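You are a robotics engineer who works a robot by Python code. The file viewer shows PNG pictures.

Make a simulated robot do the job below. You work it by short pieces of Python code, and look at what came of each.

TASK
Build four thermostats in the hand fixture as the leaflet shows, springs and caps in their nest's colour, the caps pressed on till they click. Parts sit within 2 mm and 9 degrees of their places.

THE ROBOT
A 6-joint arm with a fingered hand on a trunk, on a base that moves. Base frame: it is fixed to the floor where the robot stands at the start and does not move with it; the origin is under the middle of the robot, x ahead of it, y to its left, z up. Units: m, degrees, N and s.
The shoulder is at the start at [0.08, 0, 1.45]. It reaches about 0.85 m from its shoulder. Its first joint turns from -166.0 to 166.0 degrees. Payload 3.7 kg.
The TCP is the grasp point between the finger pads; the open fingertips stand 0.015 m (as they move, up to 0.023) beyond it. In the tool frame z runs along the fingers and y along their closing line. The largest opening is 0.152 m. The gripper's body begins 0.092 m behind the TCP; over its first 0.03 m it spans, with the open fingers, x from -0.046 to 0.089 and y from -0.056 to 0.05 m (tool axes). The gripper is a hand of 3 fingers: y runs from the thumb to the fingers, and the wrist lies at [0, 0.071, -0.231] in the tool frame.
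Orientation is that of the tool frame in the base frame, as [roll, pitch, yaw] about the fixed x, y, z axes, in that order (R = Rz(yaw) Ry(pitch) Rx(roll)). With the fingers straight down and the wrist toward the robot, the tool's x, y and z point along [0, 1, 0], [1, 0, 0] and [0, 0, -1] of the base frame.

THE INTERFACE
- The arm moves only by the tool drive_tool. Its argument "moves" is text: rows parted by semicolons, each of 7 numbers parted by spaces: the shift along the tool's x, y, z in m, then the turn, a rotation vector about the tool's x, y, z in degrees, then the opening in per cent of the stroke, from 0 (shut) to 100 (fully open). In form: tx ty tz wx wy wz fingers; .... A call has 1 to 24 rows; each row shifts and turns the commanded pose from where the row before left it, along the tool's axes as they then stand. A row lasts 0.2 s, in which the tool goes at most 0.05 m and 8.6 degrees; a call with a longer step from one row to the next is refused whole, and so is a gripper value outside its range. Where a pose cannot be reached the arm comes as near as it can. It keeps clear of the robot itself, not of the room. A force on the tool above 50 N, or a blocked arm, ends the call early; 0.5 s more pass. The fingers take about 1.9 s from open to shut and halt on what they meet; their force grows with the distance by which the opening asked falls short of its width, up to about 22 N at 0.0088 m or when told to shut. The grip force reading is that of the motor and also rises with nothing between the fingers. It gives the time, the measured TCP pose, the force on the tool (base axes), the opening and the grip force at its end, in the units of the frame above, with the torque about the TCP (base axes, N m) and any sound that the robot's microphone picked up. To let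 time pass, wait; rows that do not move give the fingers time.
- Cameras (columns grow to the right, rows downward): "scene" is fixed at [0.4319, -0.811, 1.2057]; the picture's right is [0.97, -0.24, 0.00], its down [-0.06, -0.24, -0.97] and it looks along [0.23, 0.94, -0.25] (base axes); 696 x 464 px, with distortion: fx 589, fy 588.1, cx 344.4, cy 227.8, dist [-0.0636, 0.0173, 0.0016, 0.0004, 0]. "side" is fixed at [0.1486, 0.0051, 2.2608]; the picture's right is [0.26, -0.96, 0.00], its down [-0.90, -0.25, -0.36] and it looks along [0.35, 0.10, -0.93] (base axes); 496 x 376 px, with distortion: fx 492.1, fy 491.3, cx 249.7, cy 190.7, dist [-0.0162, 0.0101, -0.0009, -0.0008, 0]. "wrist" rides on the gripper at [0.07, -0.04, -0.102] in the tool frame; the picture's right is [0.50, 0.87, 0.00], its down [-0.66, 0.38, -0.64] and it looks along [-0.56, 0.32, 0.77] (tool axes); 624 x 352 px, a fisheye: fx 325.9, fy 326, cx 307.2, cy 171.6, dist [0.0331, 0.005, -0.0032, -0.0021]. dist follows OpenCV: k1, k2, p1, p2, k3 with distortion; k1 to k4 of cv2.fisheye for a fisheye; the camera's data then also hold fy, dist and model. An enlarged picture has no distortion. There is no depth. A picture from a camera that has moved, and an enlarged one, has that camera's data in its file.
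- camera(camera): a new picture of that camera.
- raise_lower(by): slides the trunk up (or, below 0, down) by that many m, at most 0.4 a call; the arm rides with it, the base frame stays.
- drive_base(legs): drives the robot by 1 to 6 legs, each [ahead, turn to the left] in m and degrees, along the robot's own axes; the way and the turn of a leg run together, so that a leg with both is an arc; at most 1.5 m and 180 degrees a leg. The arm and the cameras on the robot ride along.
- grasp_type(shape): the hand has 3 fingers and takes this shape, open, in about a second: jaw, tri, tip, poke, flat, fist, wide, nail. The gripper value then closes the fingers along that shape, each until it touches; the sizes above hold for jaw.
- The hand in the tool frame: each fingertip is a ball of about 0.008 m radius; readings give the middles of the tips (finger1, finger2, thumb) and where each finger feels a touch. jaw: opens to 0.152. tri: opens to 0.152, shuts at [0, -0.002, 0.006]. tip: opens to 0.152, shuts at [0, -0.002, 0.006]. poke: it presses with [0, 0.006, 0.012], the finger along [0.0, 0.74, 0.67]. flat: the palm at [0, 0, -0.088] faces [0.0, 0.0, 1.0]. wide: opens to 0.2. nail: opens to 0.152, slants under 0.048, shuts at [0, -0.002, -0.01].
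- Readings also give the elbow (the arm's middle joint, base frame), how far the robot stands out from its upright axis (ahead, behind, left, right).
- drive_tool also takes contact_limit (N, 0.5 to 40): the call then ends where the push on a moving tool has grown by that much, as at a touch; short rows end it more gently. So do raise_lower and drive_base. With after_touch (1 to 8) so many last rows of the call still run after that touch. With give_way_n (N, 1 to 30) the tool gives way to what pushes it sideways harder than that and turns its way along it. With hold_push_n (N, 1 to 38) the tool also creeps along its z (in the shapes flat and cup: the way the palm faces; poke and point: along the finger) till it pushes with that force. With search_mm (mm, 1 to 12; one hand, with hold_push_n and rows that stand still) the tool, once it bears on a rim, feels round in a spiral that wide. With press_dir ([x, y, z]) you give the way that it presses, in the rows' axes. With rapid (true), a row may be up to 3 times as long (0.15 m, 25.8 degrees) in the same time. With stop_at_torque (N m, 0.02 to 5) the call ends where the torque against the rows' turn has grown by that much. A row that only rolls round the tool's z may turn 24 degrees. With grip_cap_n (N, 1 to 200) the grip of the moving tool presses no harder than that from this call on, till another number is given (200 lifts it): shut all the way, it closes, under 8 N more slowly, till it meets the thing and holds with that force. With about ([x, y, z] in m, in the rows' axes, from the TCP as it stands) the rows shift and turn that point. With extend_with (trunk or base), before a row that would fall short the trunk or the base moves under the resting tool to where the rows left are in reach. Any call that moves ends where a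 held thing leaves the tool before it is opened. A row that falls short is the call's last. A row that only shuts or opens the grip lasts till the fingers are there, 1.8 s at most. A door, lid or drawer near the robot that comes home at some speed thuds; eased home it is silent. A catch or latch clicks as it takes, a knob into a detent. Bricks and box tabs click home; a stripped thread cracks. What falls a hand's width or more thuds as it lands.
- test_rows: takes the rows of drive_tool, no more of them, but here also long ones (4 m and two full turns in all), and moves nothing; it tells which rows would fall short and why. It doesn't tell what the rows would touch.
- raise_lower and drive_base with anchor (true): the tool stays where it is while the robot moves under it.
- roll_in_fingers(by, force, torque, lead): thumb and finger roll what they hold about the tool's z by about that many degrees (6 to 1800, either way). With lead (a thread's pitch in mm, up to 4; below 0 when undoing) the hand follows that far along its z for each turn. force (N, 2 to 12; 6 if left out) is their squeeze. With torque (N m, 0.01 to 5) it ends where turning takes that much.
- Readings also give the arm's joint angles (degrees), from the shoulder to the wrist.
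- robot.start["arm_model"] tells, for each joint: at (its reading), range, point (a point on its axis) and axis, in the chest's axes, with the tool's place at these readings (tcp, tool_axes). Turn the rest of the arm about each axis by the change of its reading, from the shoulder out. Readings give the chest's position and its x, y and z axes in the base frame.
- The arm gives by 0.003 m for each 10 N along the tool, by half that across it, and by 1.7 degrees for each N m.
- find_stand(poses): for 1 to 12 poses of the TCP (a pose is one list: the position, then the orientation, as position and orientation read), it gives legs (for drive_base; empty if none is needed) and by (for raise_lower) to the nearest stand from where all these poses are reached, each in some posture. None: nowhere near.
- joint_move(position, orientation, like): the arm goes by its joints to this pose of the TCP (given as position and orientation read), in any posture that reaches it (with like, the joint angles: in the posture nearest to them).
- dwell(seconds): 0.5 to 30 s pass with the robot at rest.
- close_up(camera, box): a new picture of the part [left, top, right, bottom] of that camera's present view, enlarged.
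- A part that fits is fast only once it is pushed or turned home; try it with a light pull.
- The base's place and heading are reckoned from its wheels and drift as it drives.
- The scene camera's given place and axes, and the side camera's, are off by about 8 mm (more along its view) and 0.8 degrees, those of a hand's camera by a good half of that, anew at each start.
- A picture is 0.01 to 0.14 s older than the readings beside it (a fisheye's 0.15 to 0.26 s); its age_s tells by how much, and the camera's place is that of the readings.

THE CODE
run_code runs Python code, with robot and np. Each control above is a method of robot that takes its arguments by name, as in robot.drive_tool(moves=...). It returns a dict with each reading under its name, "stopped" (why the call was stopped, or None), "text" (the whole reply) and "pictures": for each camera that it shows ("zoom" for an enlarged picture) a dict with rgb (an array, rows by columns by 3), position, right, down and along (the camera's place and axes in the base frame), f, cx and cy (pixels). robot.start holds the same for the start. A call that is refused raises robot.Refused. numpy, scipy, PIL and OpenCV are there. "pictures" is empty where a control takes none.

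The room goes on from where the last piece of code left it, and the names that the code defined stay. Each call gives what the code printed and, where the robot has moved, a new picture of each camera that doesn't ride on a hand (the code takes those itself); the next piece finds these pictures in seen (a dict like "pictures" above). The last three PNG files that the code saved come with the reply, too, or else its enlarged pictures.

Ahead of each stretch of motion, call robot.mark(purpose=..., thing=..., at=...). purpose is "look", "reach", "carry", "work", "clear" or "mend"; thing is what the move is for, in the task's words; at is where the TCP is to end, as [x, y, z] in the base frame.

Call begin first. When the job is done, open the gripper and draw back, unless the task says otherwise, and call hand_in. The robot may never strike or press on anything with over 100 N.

Request:
begin()

```text
The code runs in /workdir/runs/start0.
t: 0.0
position: [0.2102, 0.4517, 0.9876]
orientation: [-179.9, 0.1, 90.0]
contact_force: [-0.3, -0.3, -0.4]
wrist_torque: [-0.04, 0.01, 0.01]
grip_width: 0.1521
grip_force: 0.0
shape: jaw
fingertips: [[0.0731, 0.0417, 0.0061], [-0.0732, 0.0422, 0.0056], [0.0001, -0.0843, 0.0069]]
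joint angles: [-66.1, 36.8, 0.0, 65.2, 40.2, -114.5, 79.3]
elbow: [0.173, 0.2128, 1.1973]
trunk travel left (down, up): [-0.81, 0.03]
robot x, y, heading: [0.0015, -0.0005, -0.2]
stands out: [0.337, 0.268, 0.549, 0.304]
chest position: [-0.0012, 0.0007, 1.4504]
chest axes: [[1.0, 0.0, 0.0], [0.0, 1.0, -0.0002], [0.0, 0.0002, 1.0]]
at 0 s; pictures: scene, side
```

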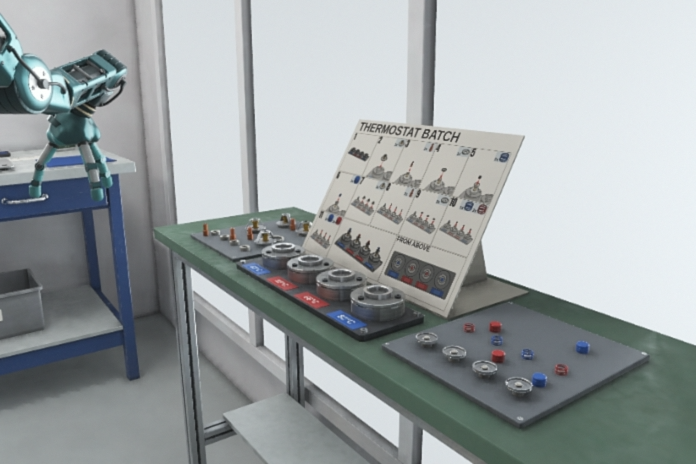

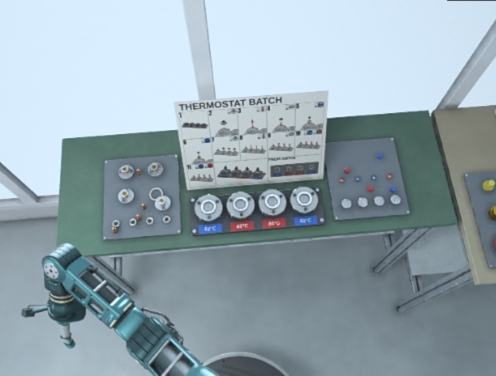

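```python
import numpy as np, json
from PIL import Image
print(robot.start.keys())
print(robot.start['arm_model'])
for k,v in robot.start['pictures'].items():
    print(k,{a:b for a,b in v.items() if a!='rgb'})
def save(p,name,scale=1):
    im=Image.fromarray(np.asarray(p['rgb']).astype(np.uint8))
    if scale!=1: im=im.resize((int(im.width*scale),int(im.height*scale)),Image.LANCZOS)
    im.save(name)
r=robot.close_up(camera='scene',box=[290,110,540,320]); print(r['text']); save(r['pictures']['zoom'],'a.png',2)
print({a:b for a,b in r['pictures']['zoom'].items() if a!='rgb'}, r['pictures']['zoom']['rgb'].shape)
r=robot.close_up(camera='side',box=[170,85,335,195]); save(r['pictures']['zoom'],'b.png',2)
```

```text
dict_keys(['stopped', 'text', 't', 'position', 'orientation', 'contact_force', 'wrist_torque', 'grip_width', 'grip_force', 'shape', 'fingertips', 'joint angles', 'elbow', 'trunk travel left (down, up)', 'robot x, y, heading', 'stands out', 'chest position', 'chest axes', 'pictures', 'arm_model'])
{'at': [-66.05, 36.84, 0.0, 65.24, 40.23, -114.54, 79.26], 'range': [[-164.0, 164.0], [-66.0, 124.0], [0.0, 0.0], [2.0, 147.0], [-164.0, 164.0], [-115.0, 55.0], [-172.0, 172.0]], 'point': [[0.08, -0.0002, 0.0983], [0.08, -0.0002, 0.0001], [0.1049, 0.0559, -0.0819], [0.1745, 0.2125, -0.252], [0.2107, 0.294, -0.2688], [0.2813, 0.4531, -0.2315], [0.2363, 0.4531, -0.2852]], 'axis': [[0.0, 0.0002, -1.0], [0.9139, -0.4059, -0.0001], [0.0, 0.0, 0.0], [0.9139, -0.4059, -0.0001], [0.3969, 0.8936, 0.2093], [0.7526, -0.1863, -0.6316], [-0.6428, 0.0002, -0.766]], 'slides': [False, False, False, False, False, False, False], 'tcp': [0.2106, 0.4531, -0.4621], 'tool_axes': [[0.0001, 1.0, 0.0002], [1.0, -0.0001, 0.0], [0.0, 0.0002, -1.0]]}
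scene {'position': array([ 0.4319, -0.811 ,  1.2057]), 'right': array([ 0.9701, -0.2429,  0.    ]), 'down': array([-0.0611, -0.2441, -0.9678]), 'along': array([ 0.235 ,  0.9389, -0.2516]), 'f': 589.0, 'cx': 344.4, 'cy': 227.8, 'fy': 588.1, 'dist': array([-0.0636,  0.0173,  0.0016,  0.0004,  0.    ]), 'model': 'radial', 'age_s': 0.031}
wrist {'position': array([0.1705, 0.5231, 1.0902]), 'right': array([8.658e-01, 5.004e-01, 8.000e-04]), 'down': array([ 0.3825, -0.6628,  0.6438]), 'along': array([ 0.3227, -0.5571, -0.7652]), 'f': 325.9, 'cx': 307.2, 'cy': 171.6, 'fy': 326.0, 'dist': array([ 0.0331,  0.005 , -0.0032, -0.0021]), 'model': 'fisheye', 'age_s': 0.164}
side {'position': array([0.1486, 0.0051, 2.2608]), 'right': array([ 0.2638, -0.9646,  0.    ]), 'down': array([-0.8991, -0.2459, -0.3621]), 'along': array([ 0.3493,  0.0955, -0.9321]), 'f': 492.1, 'cx': 249.7, 'cy': 190.7, 'fy': 491.3, 'dist': array([-0.0162,  0.0101, -0.0009, -0.0008,  0.    ]), 'model': 'radial', 'age_s': 0.053}
2.17 times; it has an f, cx and cy of its own
{'position': array([ 0.4319, -0.811 ,  1.2057]), 'right': array([ 0.9701, -0.2429,  0.    ]), 'down': array([-0.0611, -0.2441, -0.9678]), 'along': array([ 0.235 ,  0.9389, -0.2516]), 'f': 1275.9, 'cx': 193.2, 'cy': 258.3, 'age_s': 0.031} (460, 696, 3)
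at 0 s; pictures: a.png, b.png
```

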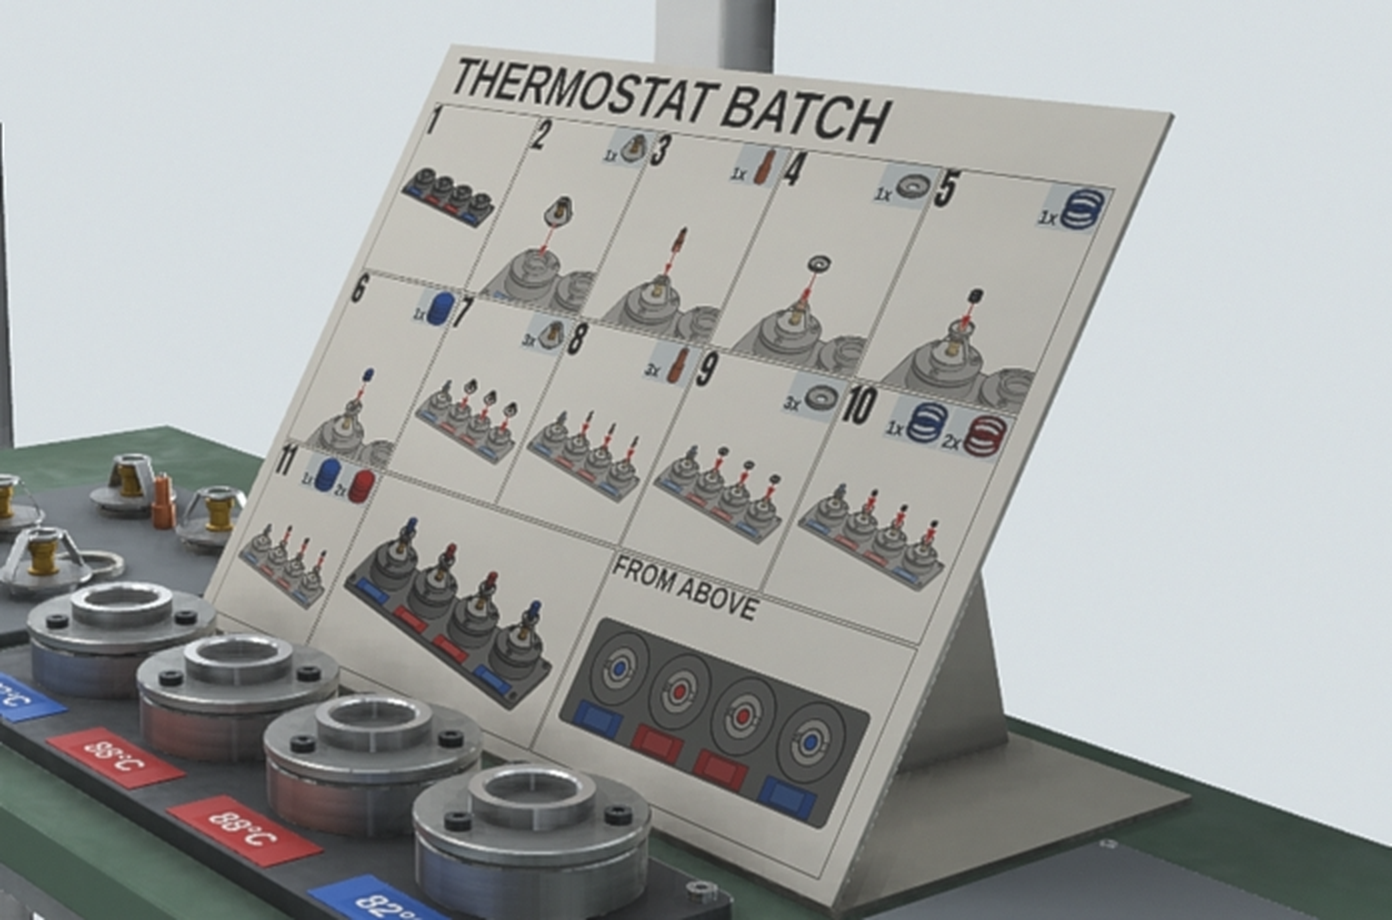

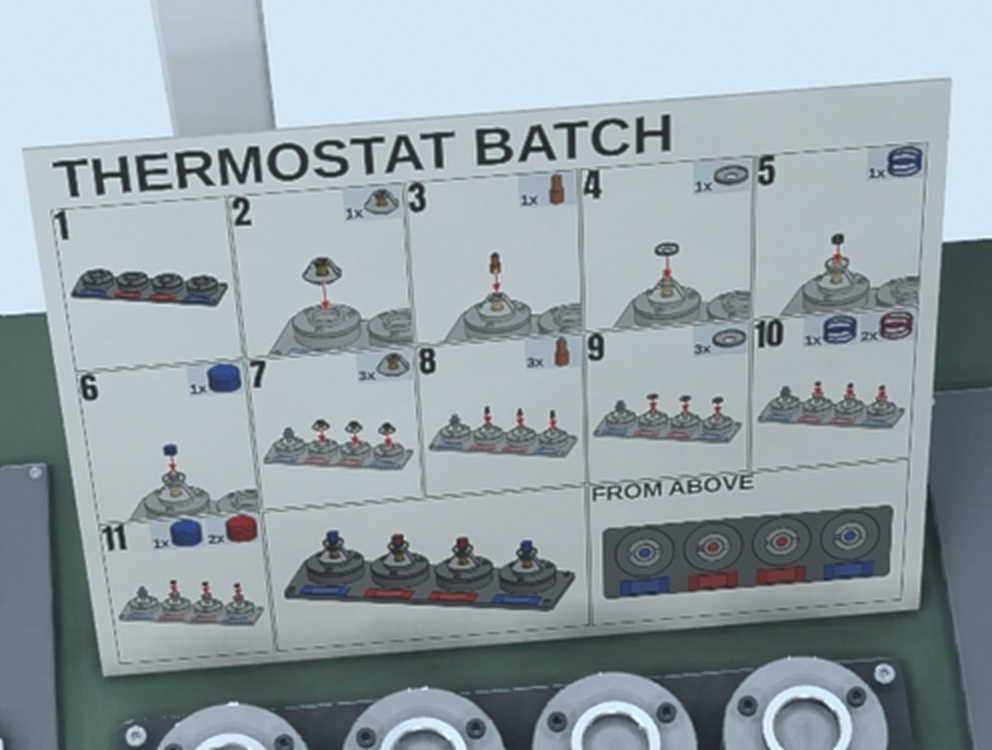

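```python
Z={}
def zoom(cam,box,name,scale=2):
    r=robot.close_up(camera=cam,box=box); p=r['pictures']['zoom']; save(p,name,scale); Z[name]=p; return p
zoom('side',[98,150,188,245],'a.png',3)
zoom('side',[322,133,417,223],'b.png',3)
zoom('scene',[190,200,310,280],'c.png',2)
```

```text
at 0 s; pictures: a.png, b.png, c.png
```

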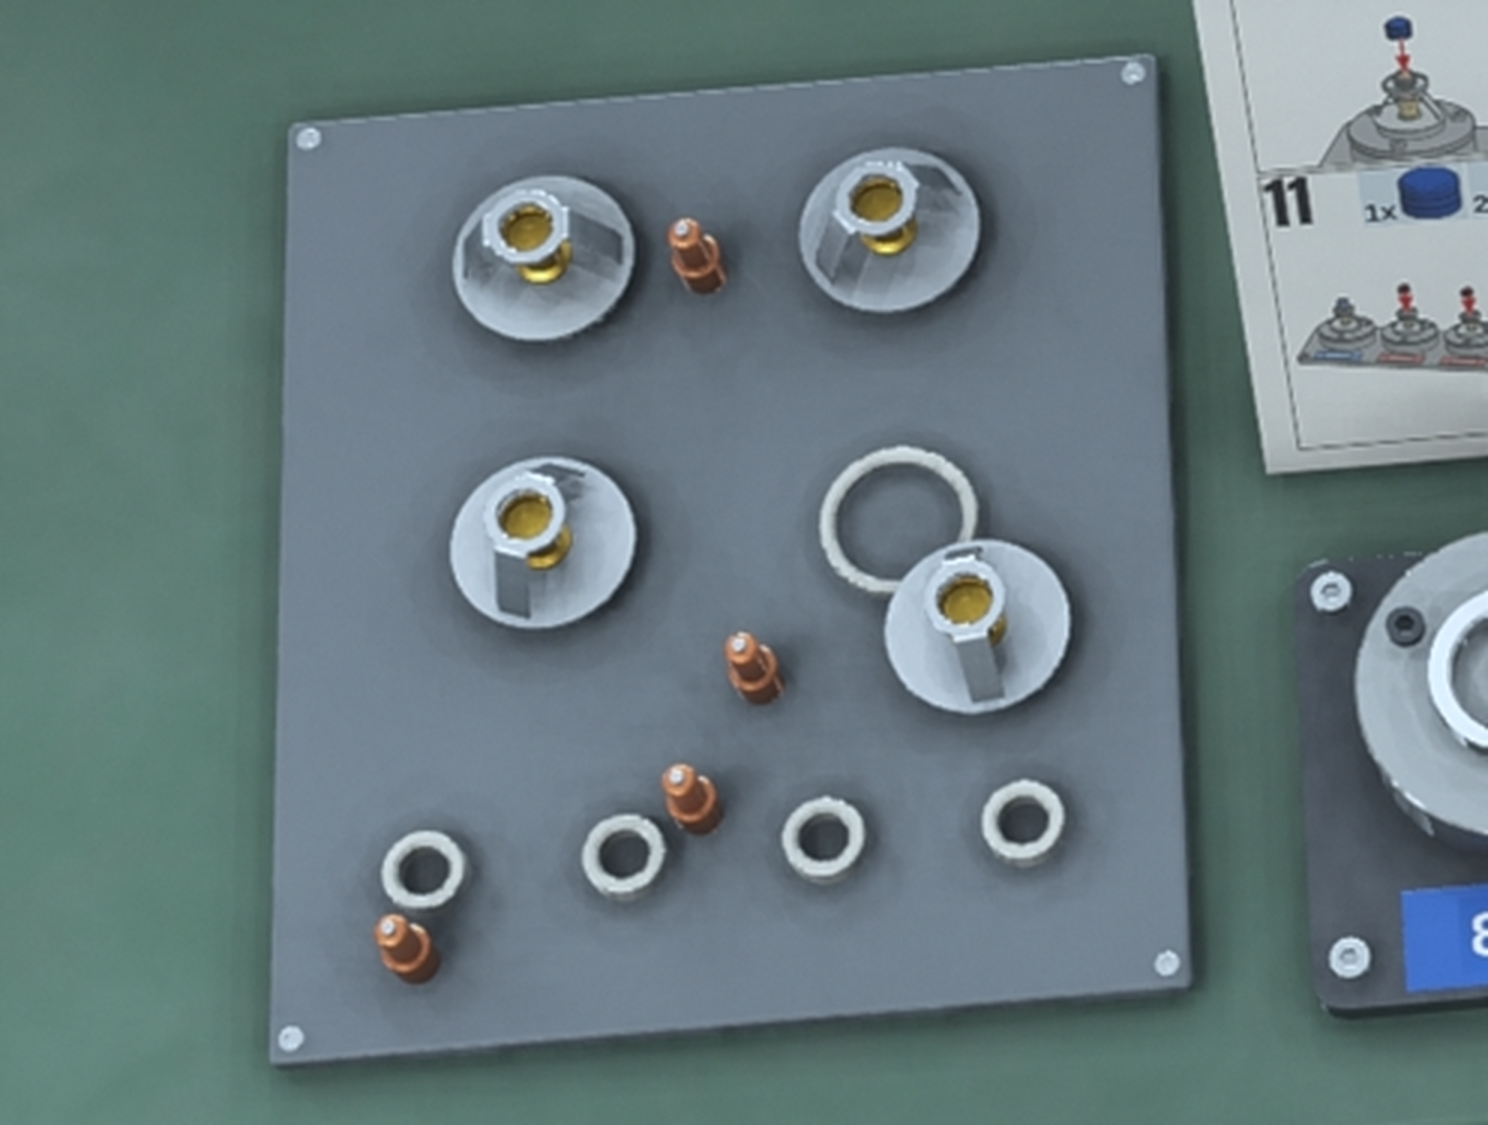

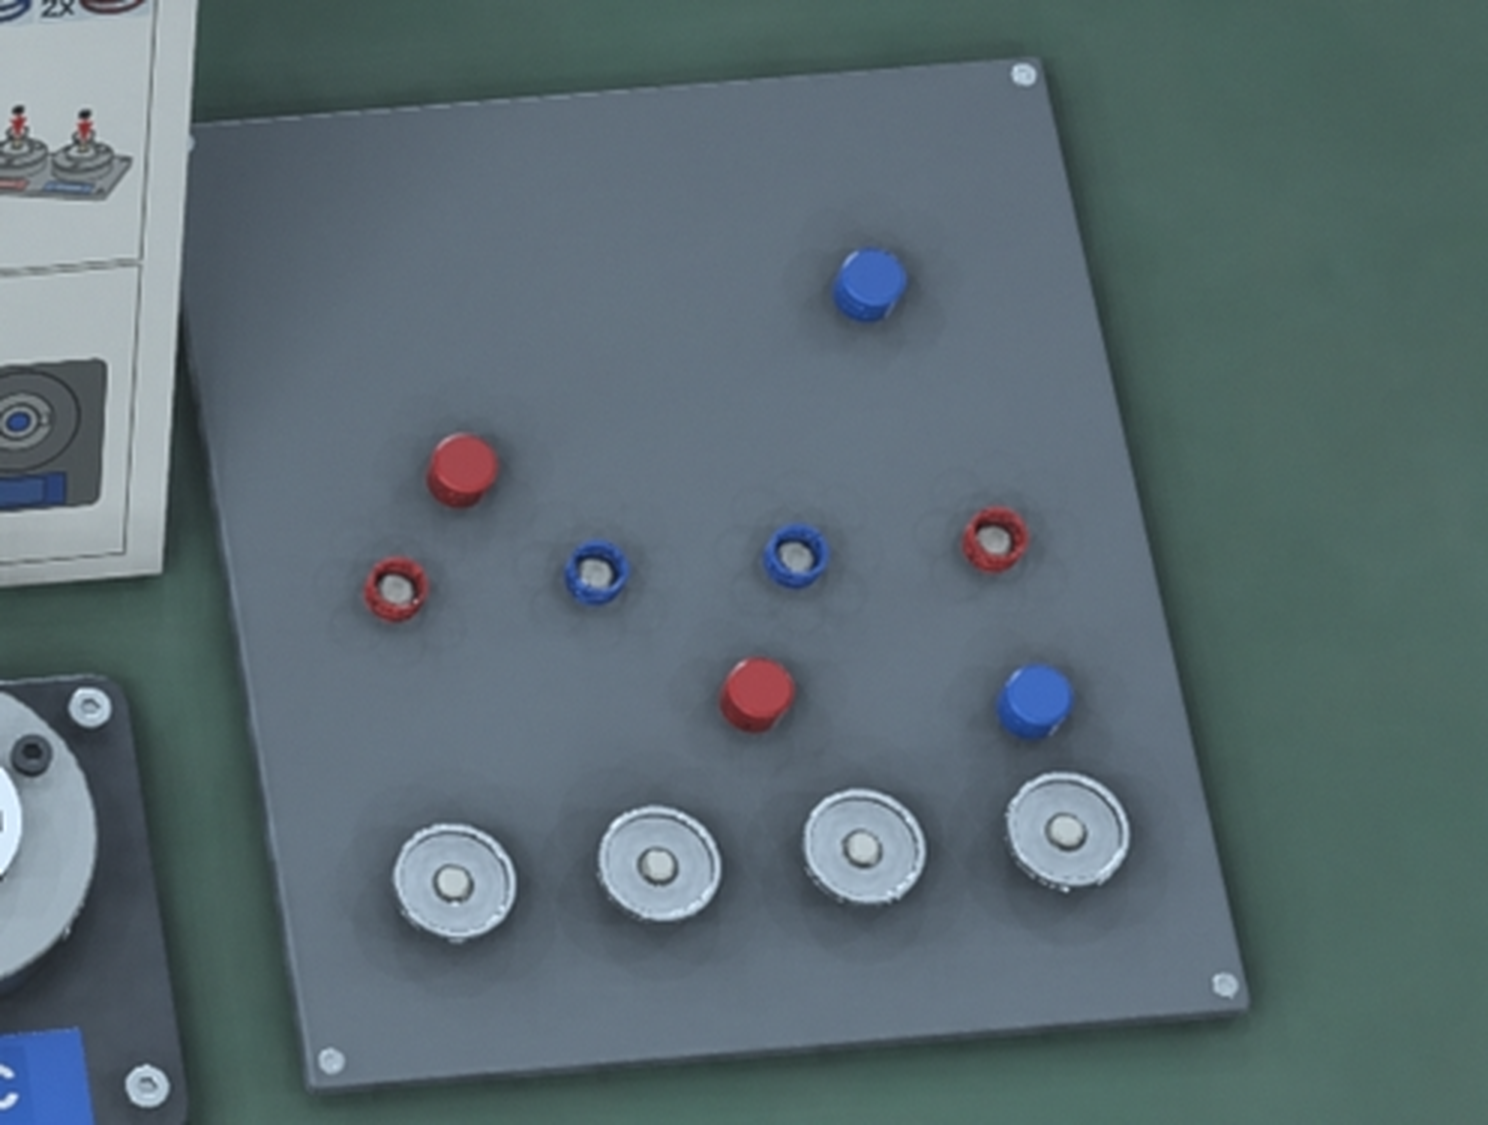

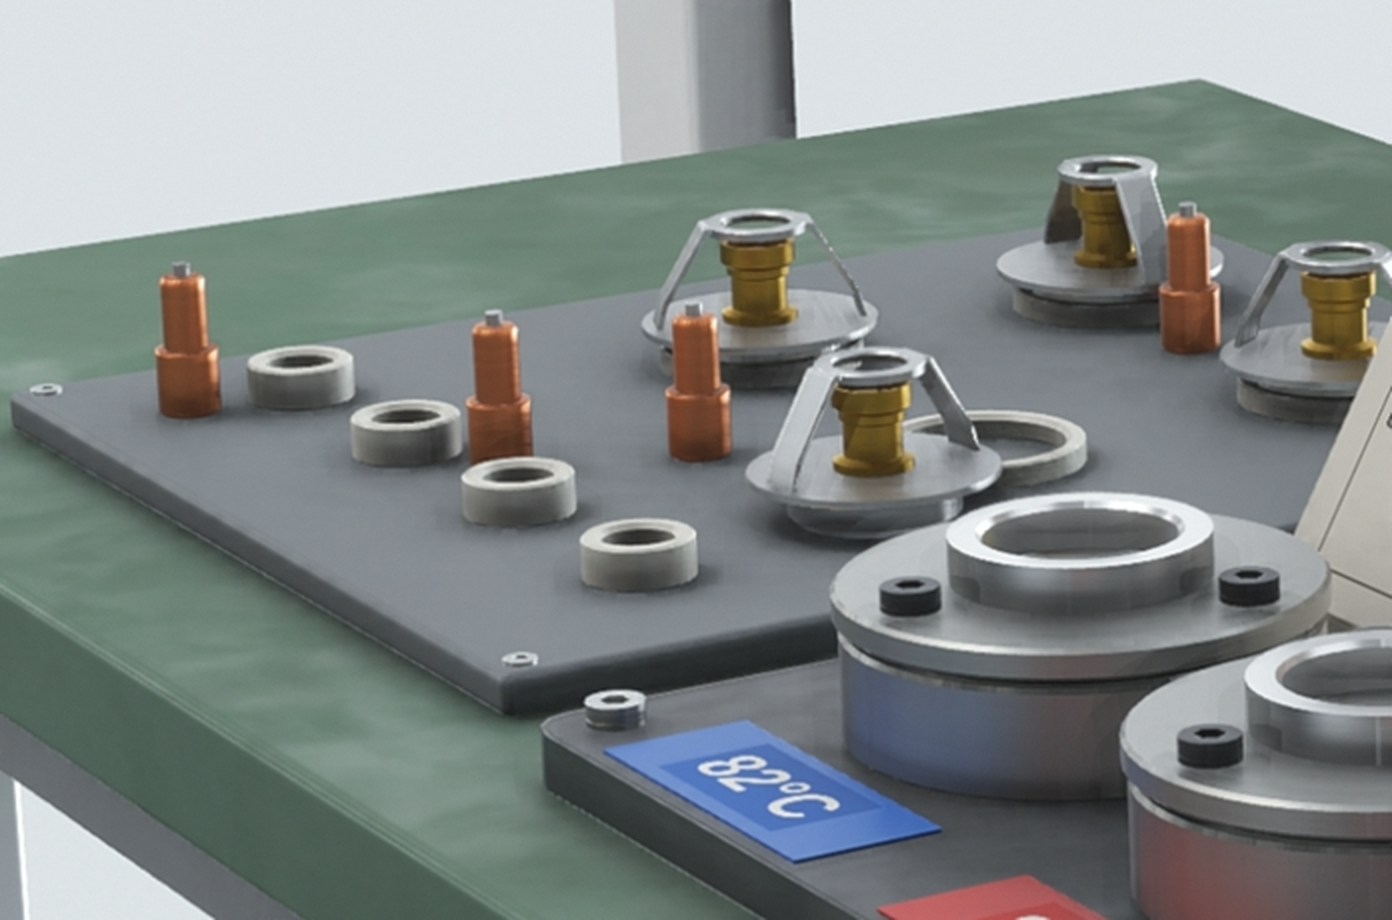

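```python
zoom('scene',[405,310,535,400],'a.png',2)
zoom('scene',[490,325,606,405],'b.png',2)
zoom('scene',[330,250,430,330],'c.png',2)
```

```text
at 0 s; pictures: a.png, b.png, c.png
```

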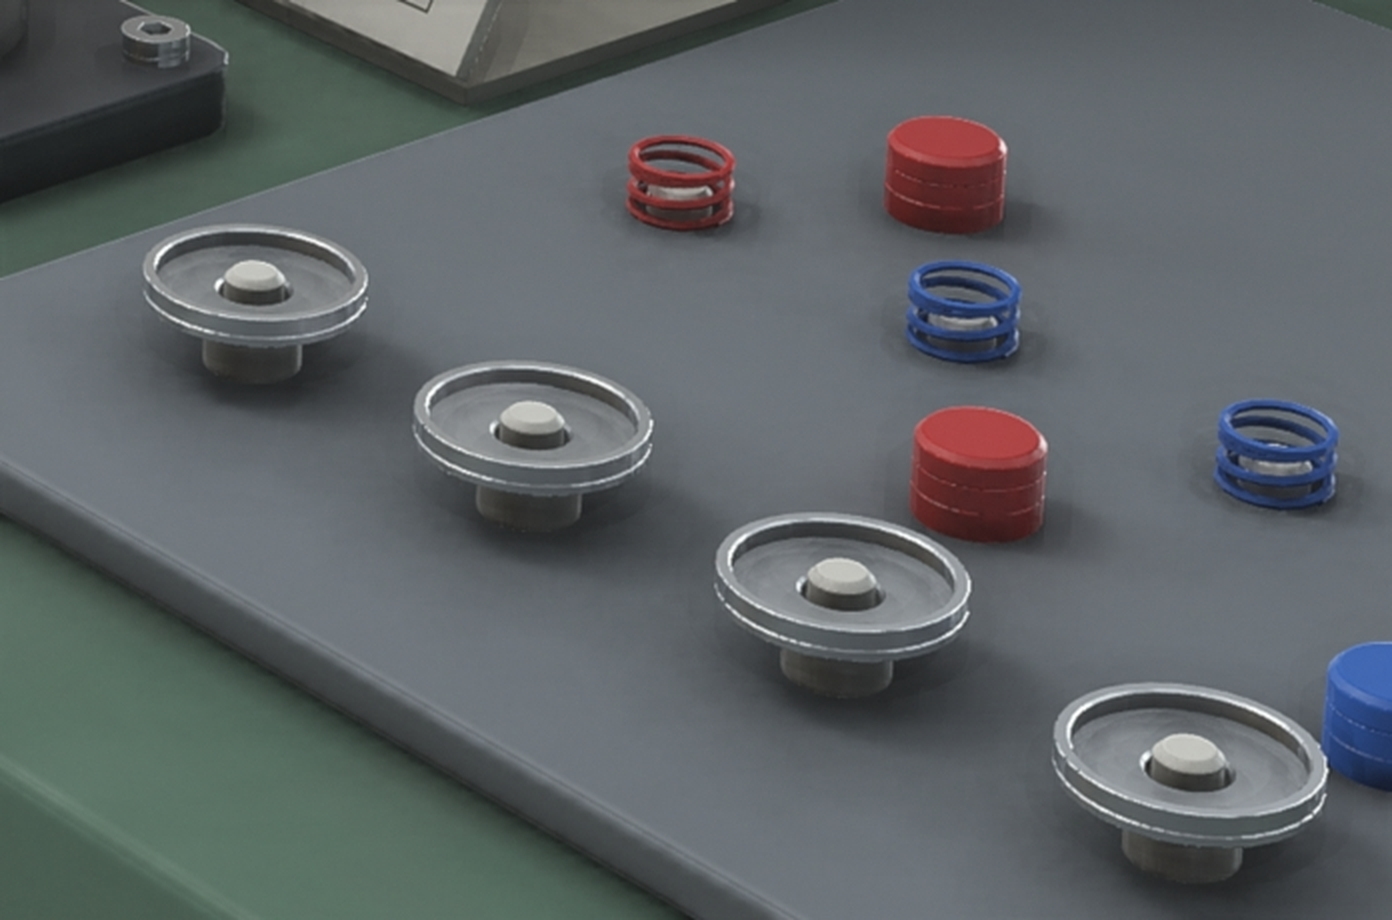

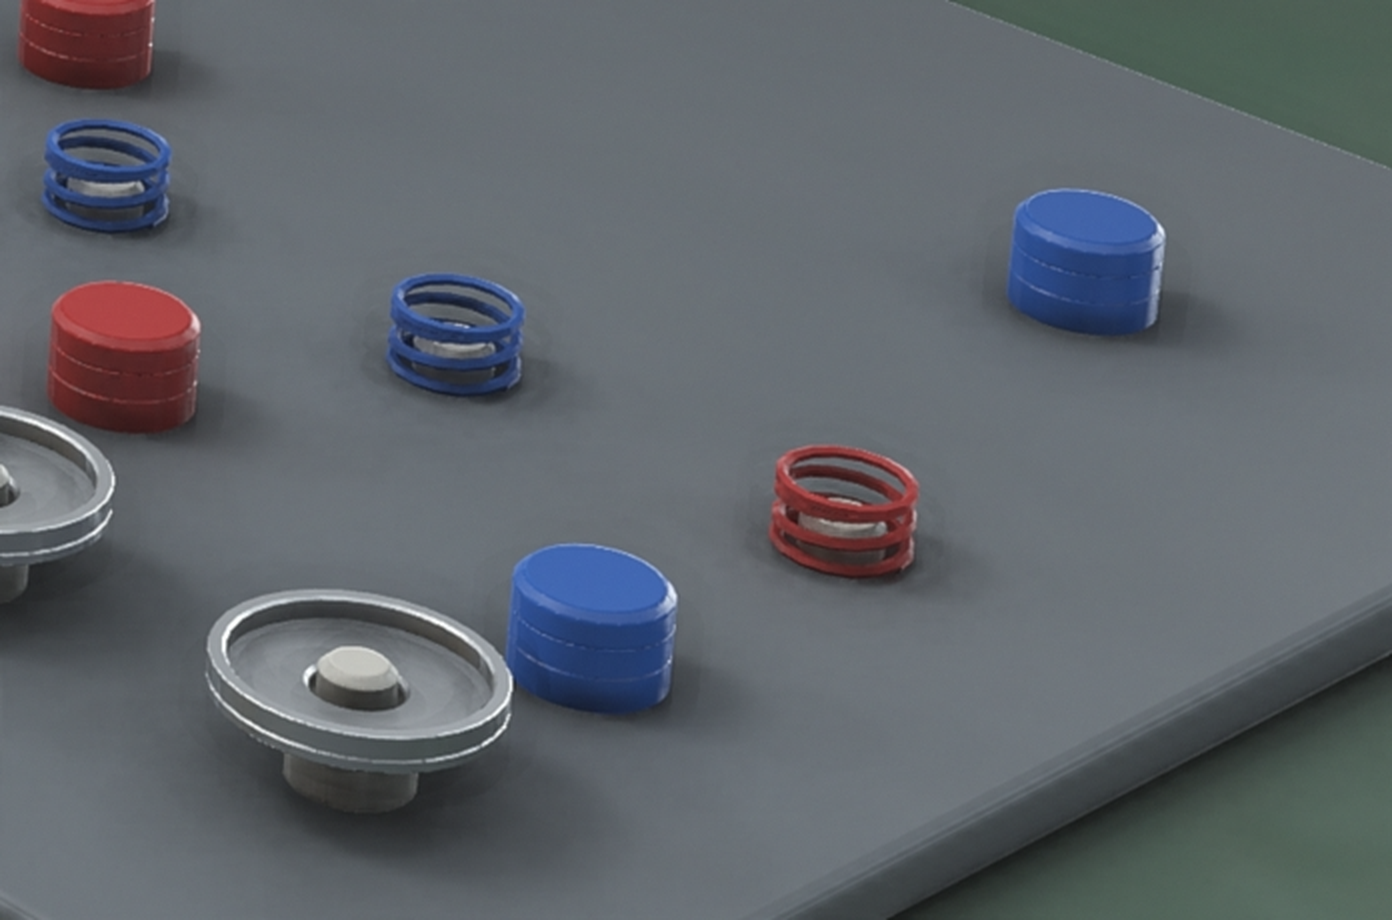

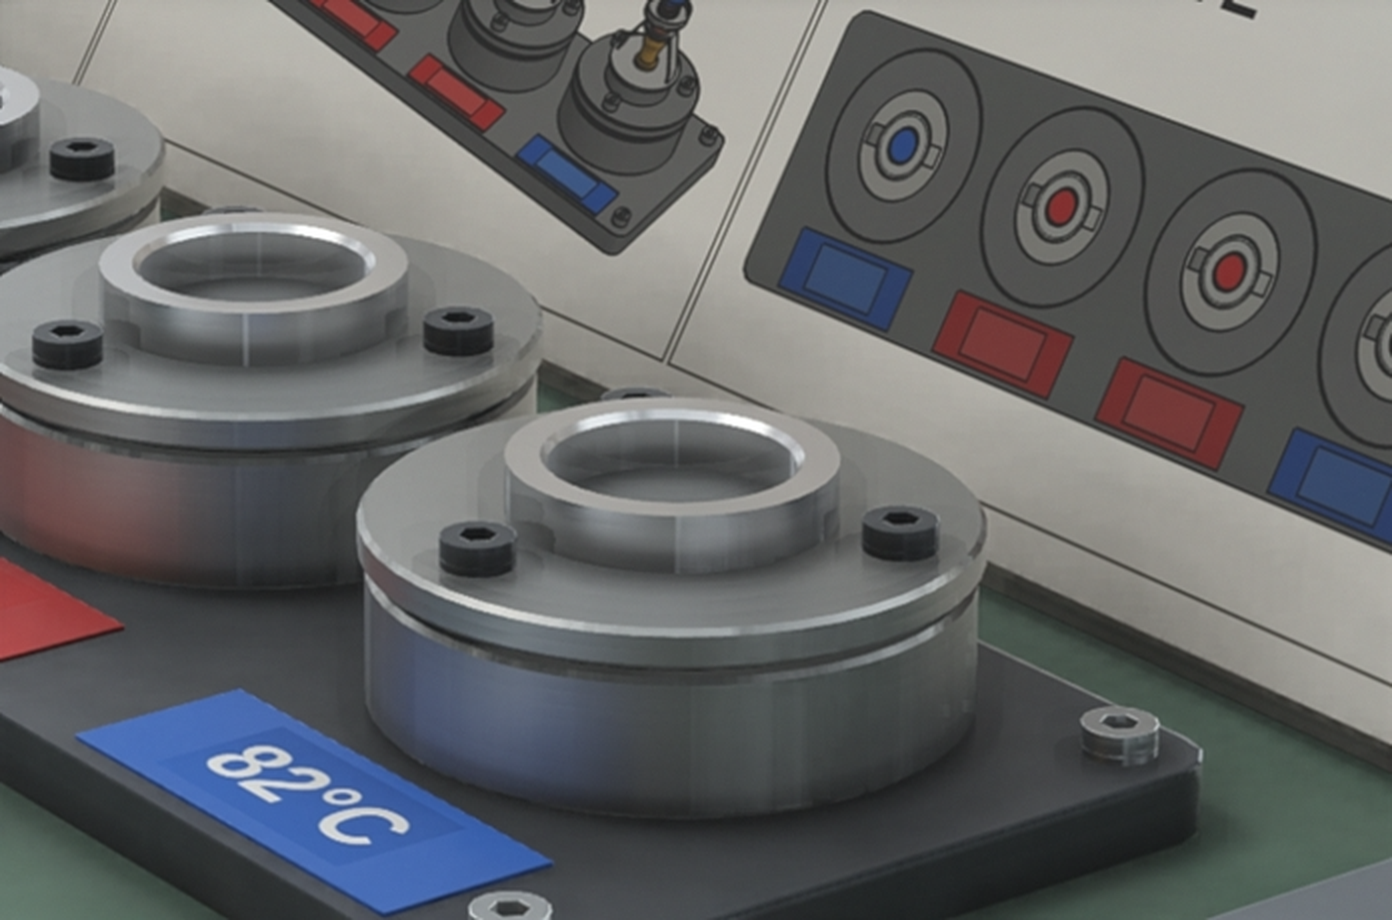

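```python
zoom('side',[205,105,270,150],'a.png',3)
zoom('side',[262,100,327,145],'b.png',3)
zoom('side',[262,155,327,195],'c.png',3)
```

```text
at 0 s; pictures: a.png, b.png, c.png
```

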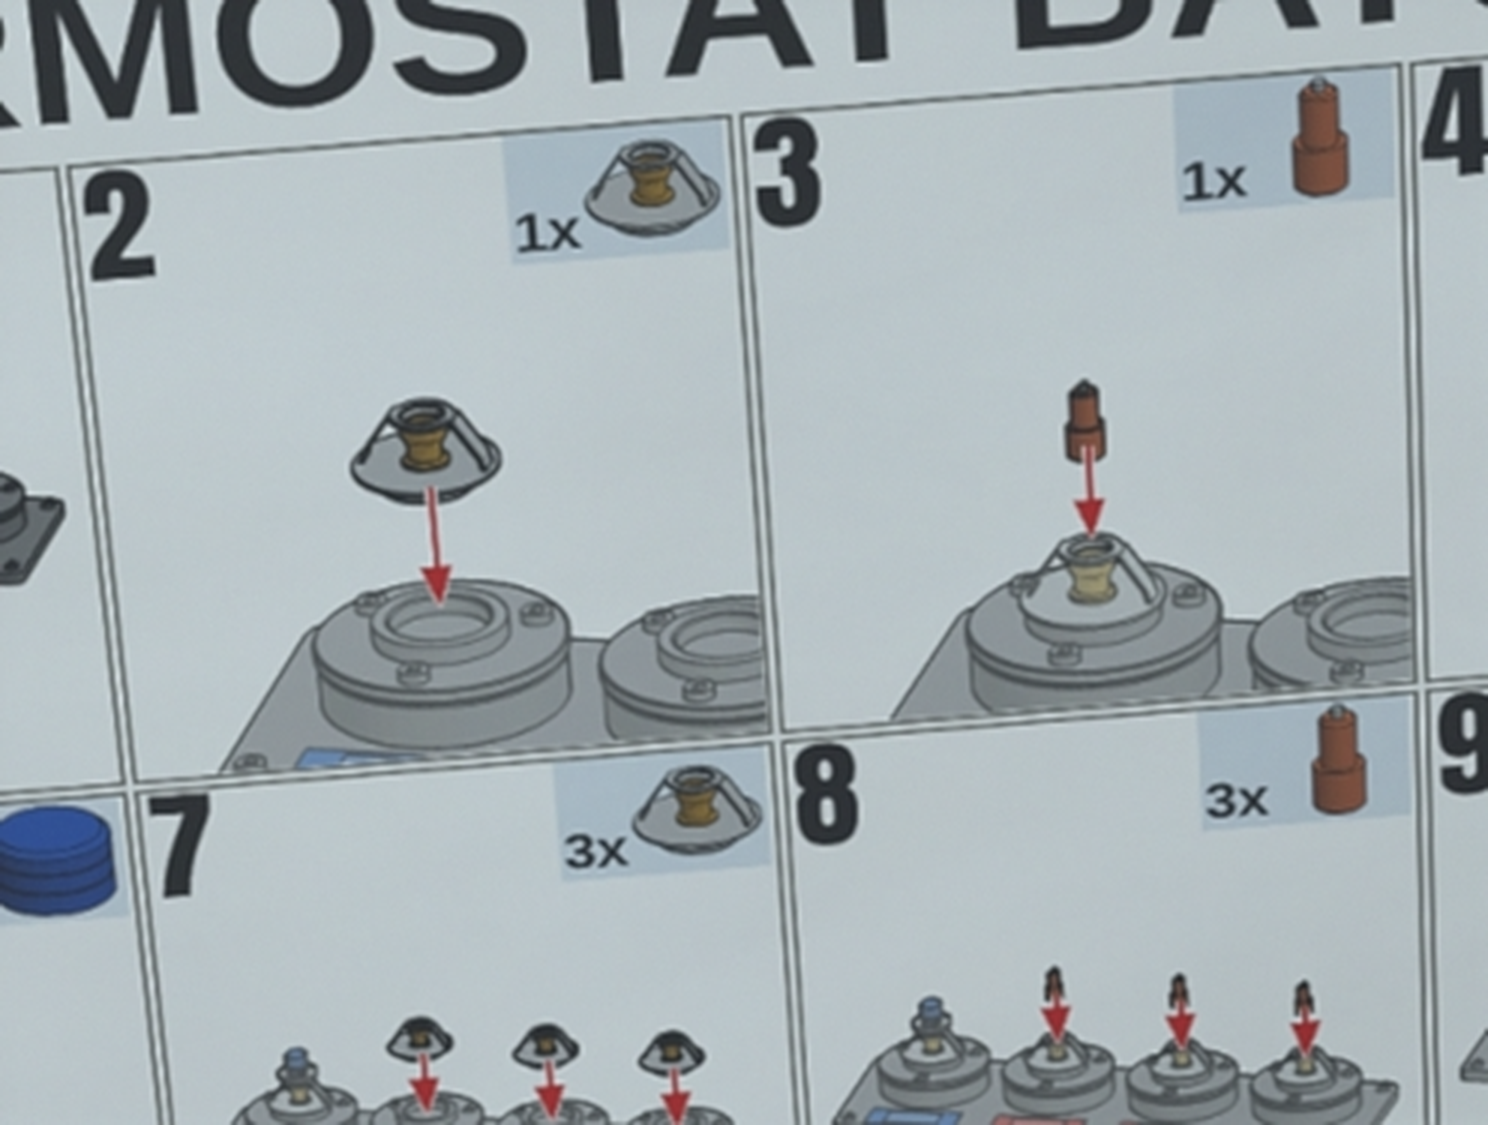

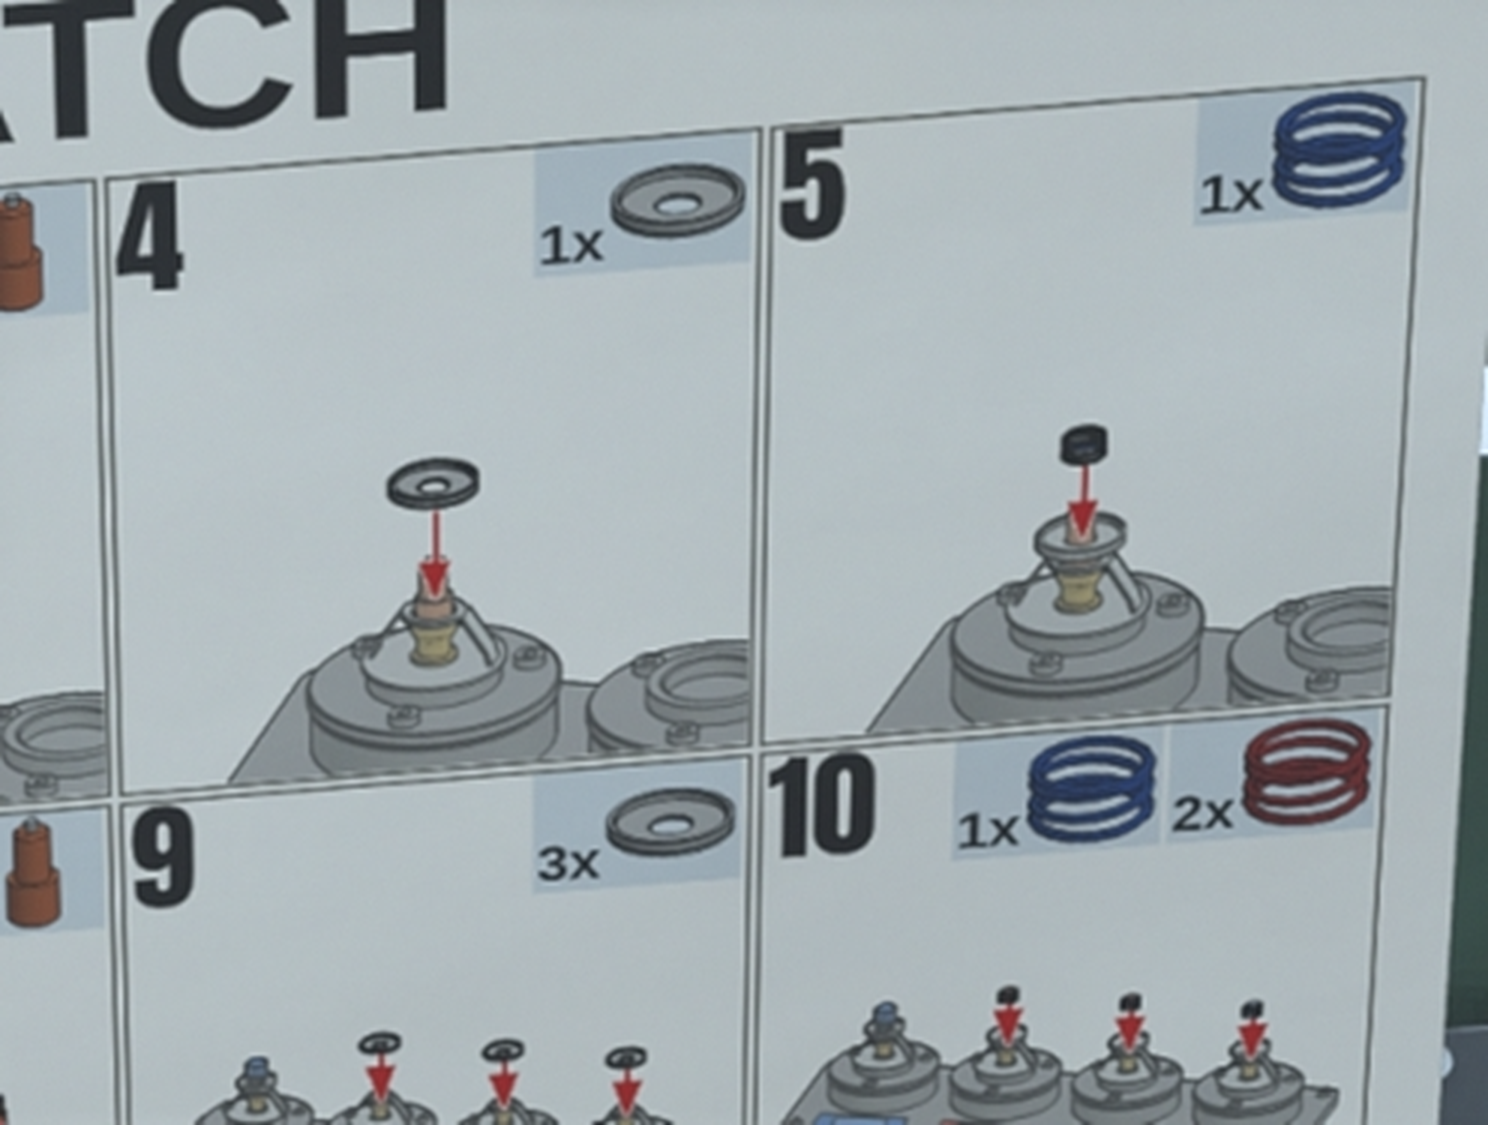

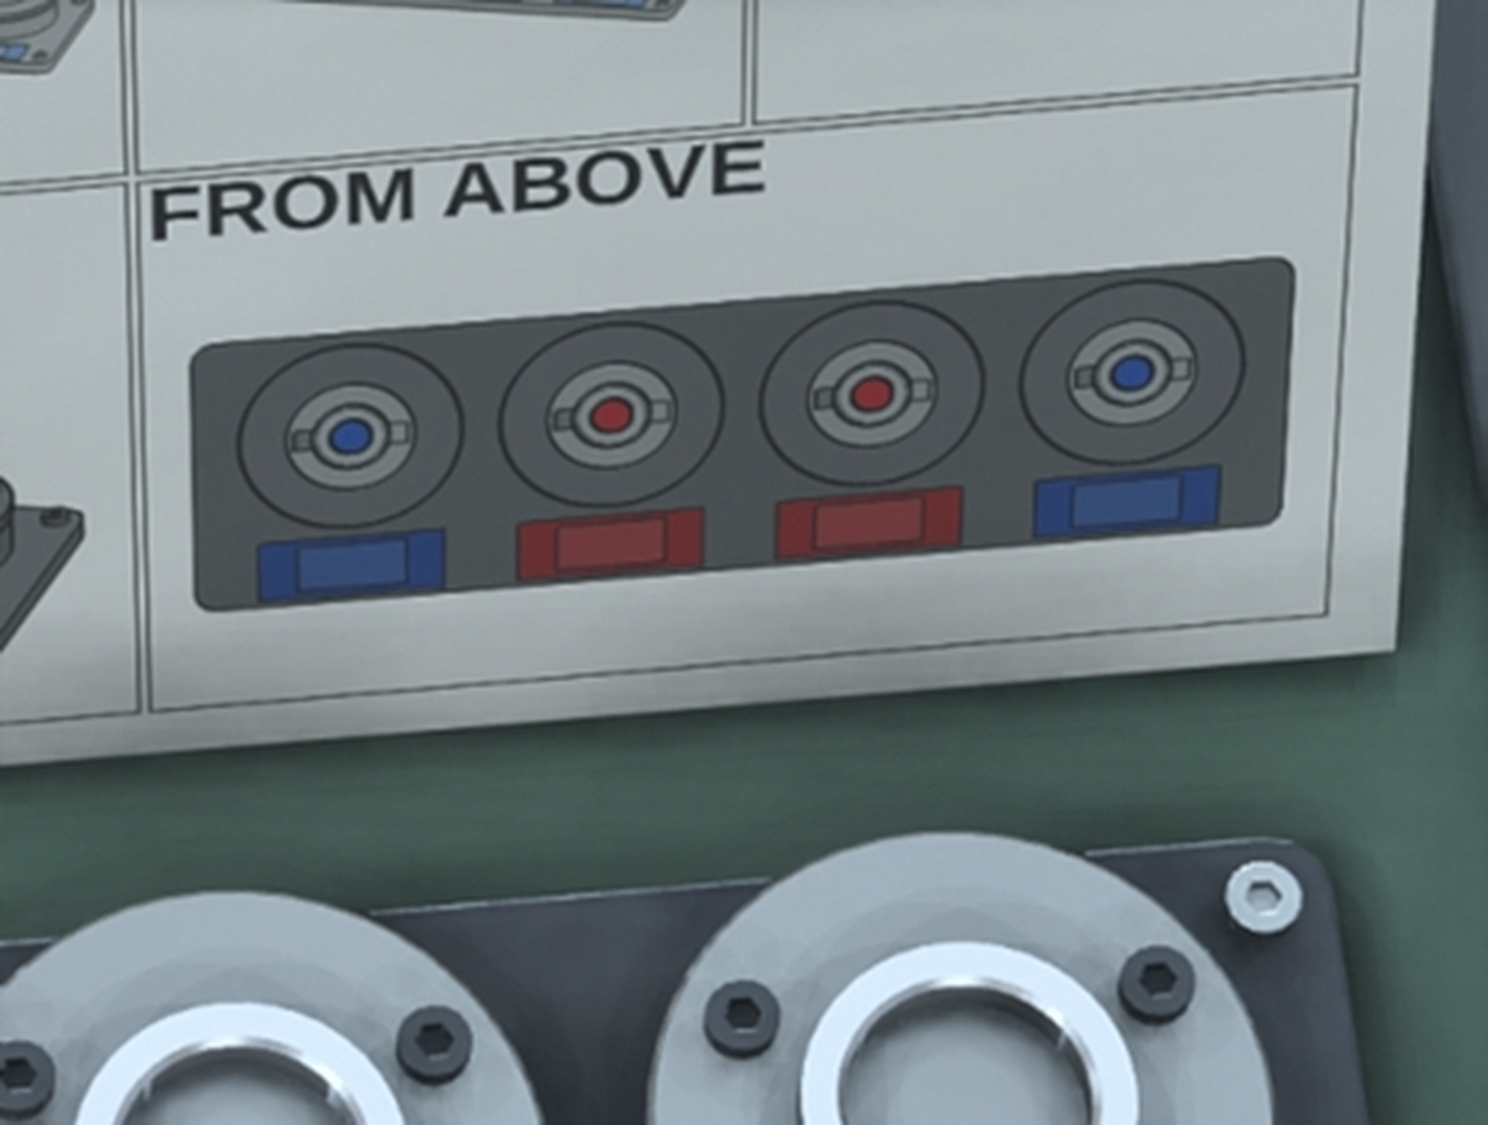

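```python
zoom('side',[182,135,245,180],'a.png',3)
zoom('scene',[328,222,392,280],'b.png',2)
r=robot.camera(camera='wrist'); save(r['pictures']['wrist'],'c.png',2)
```

```text
at 0 s; pictures: a.png, b.png, c.png
```

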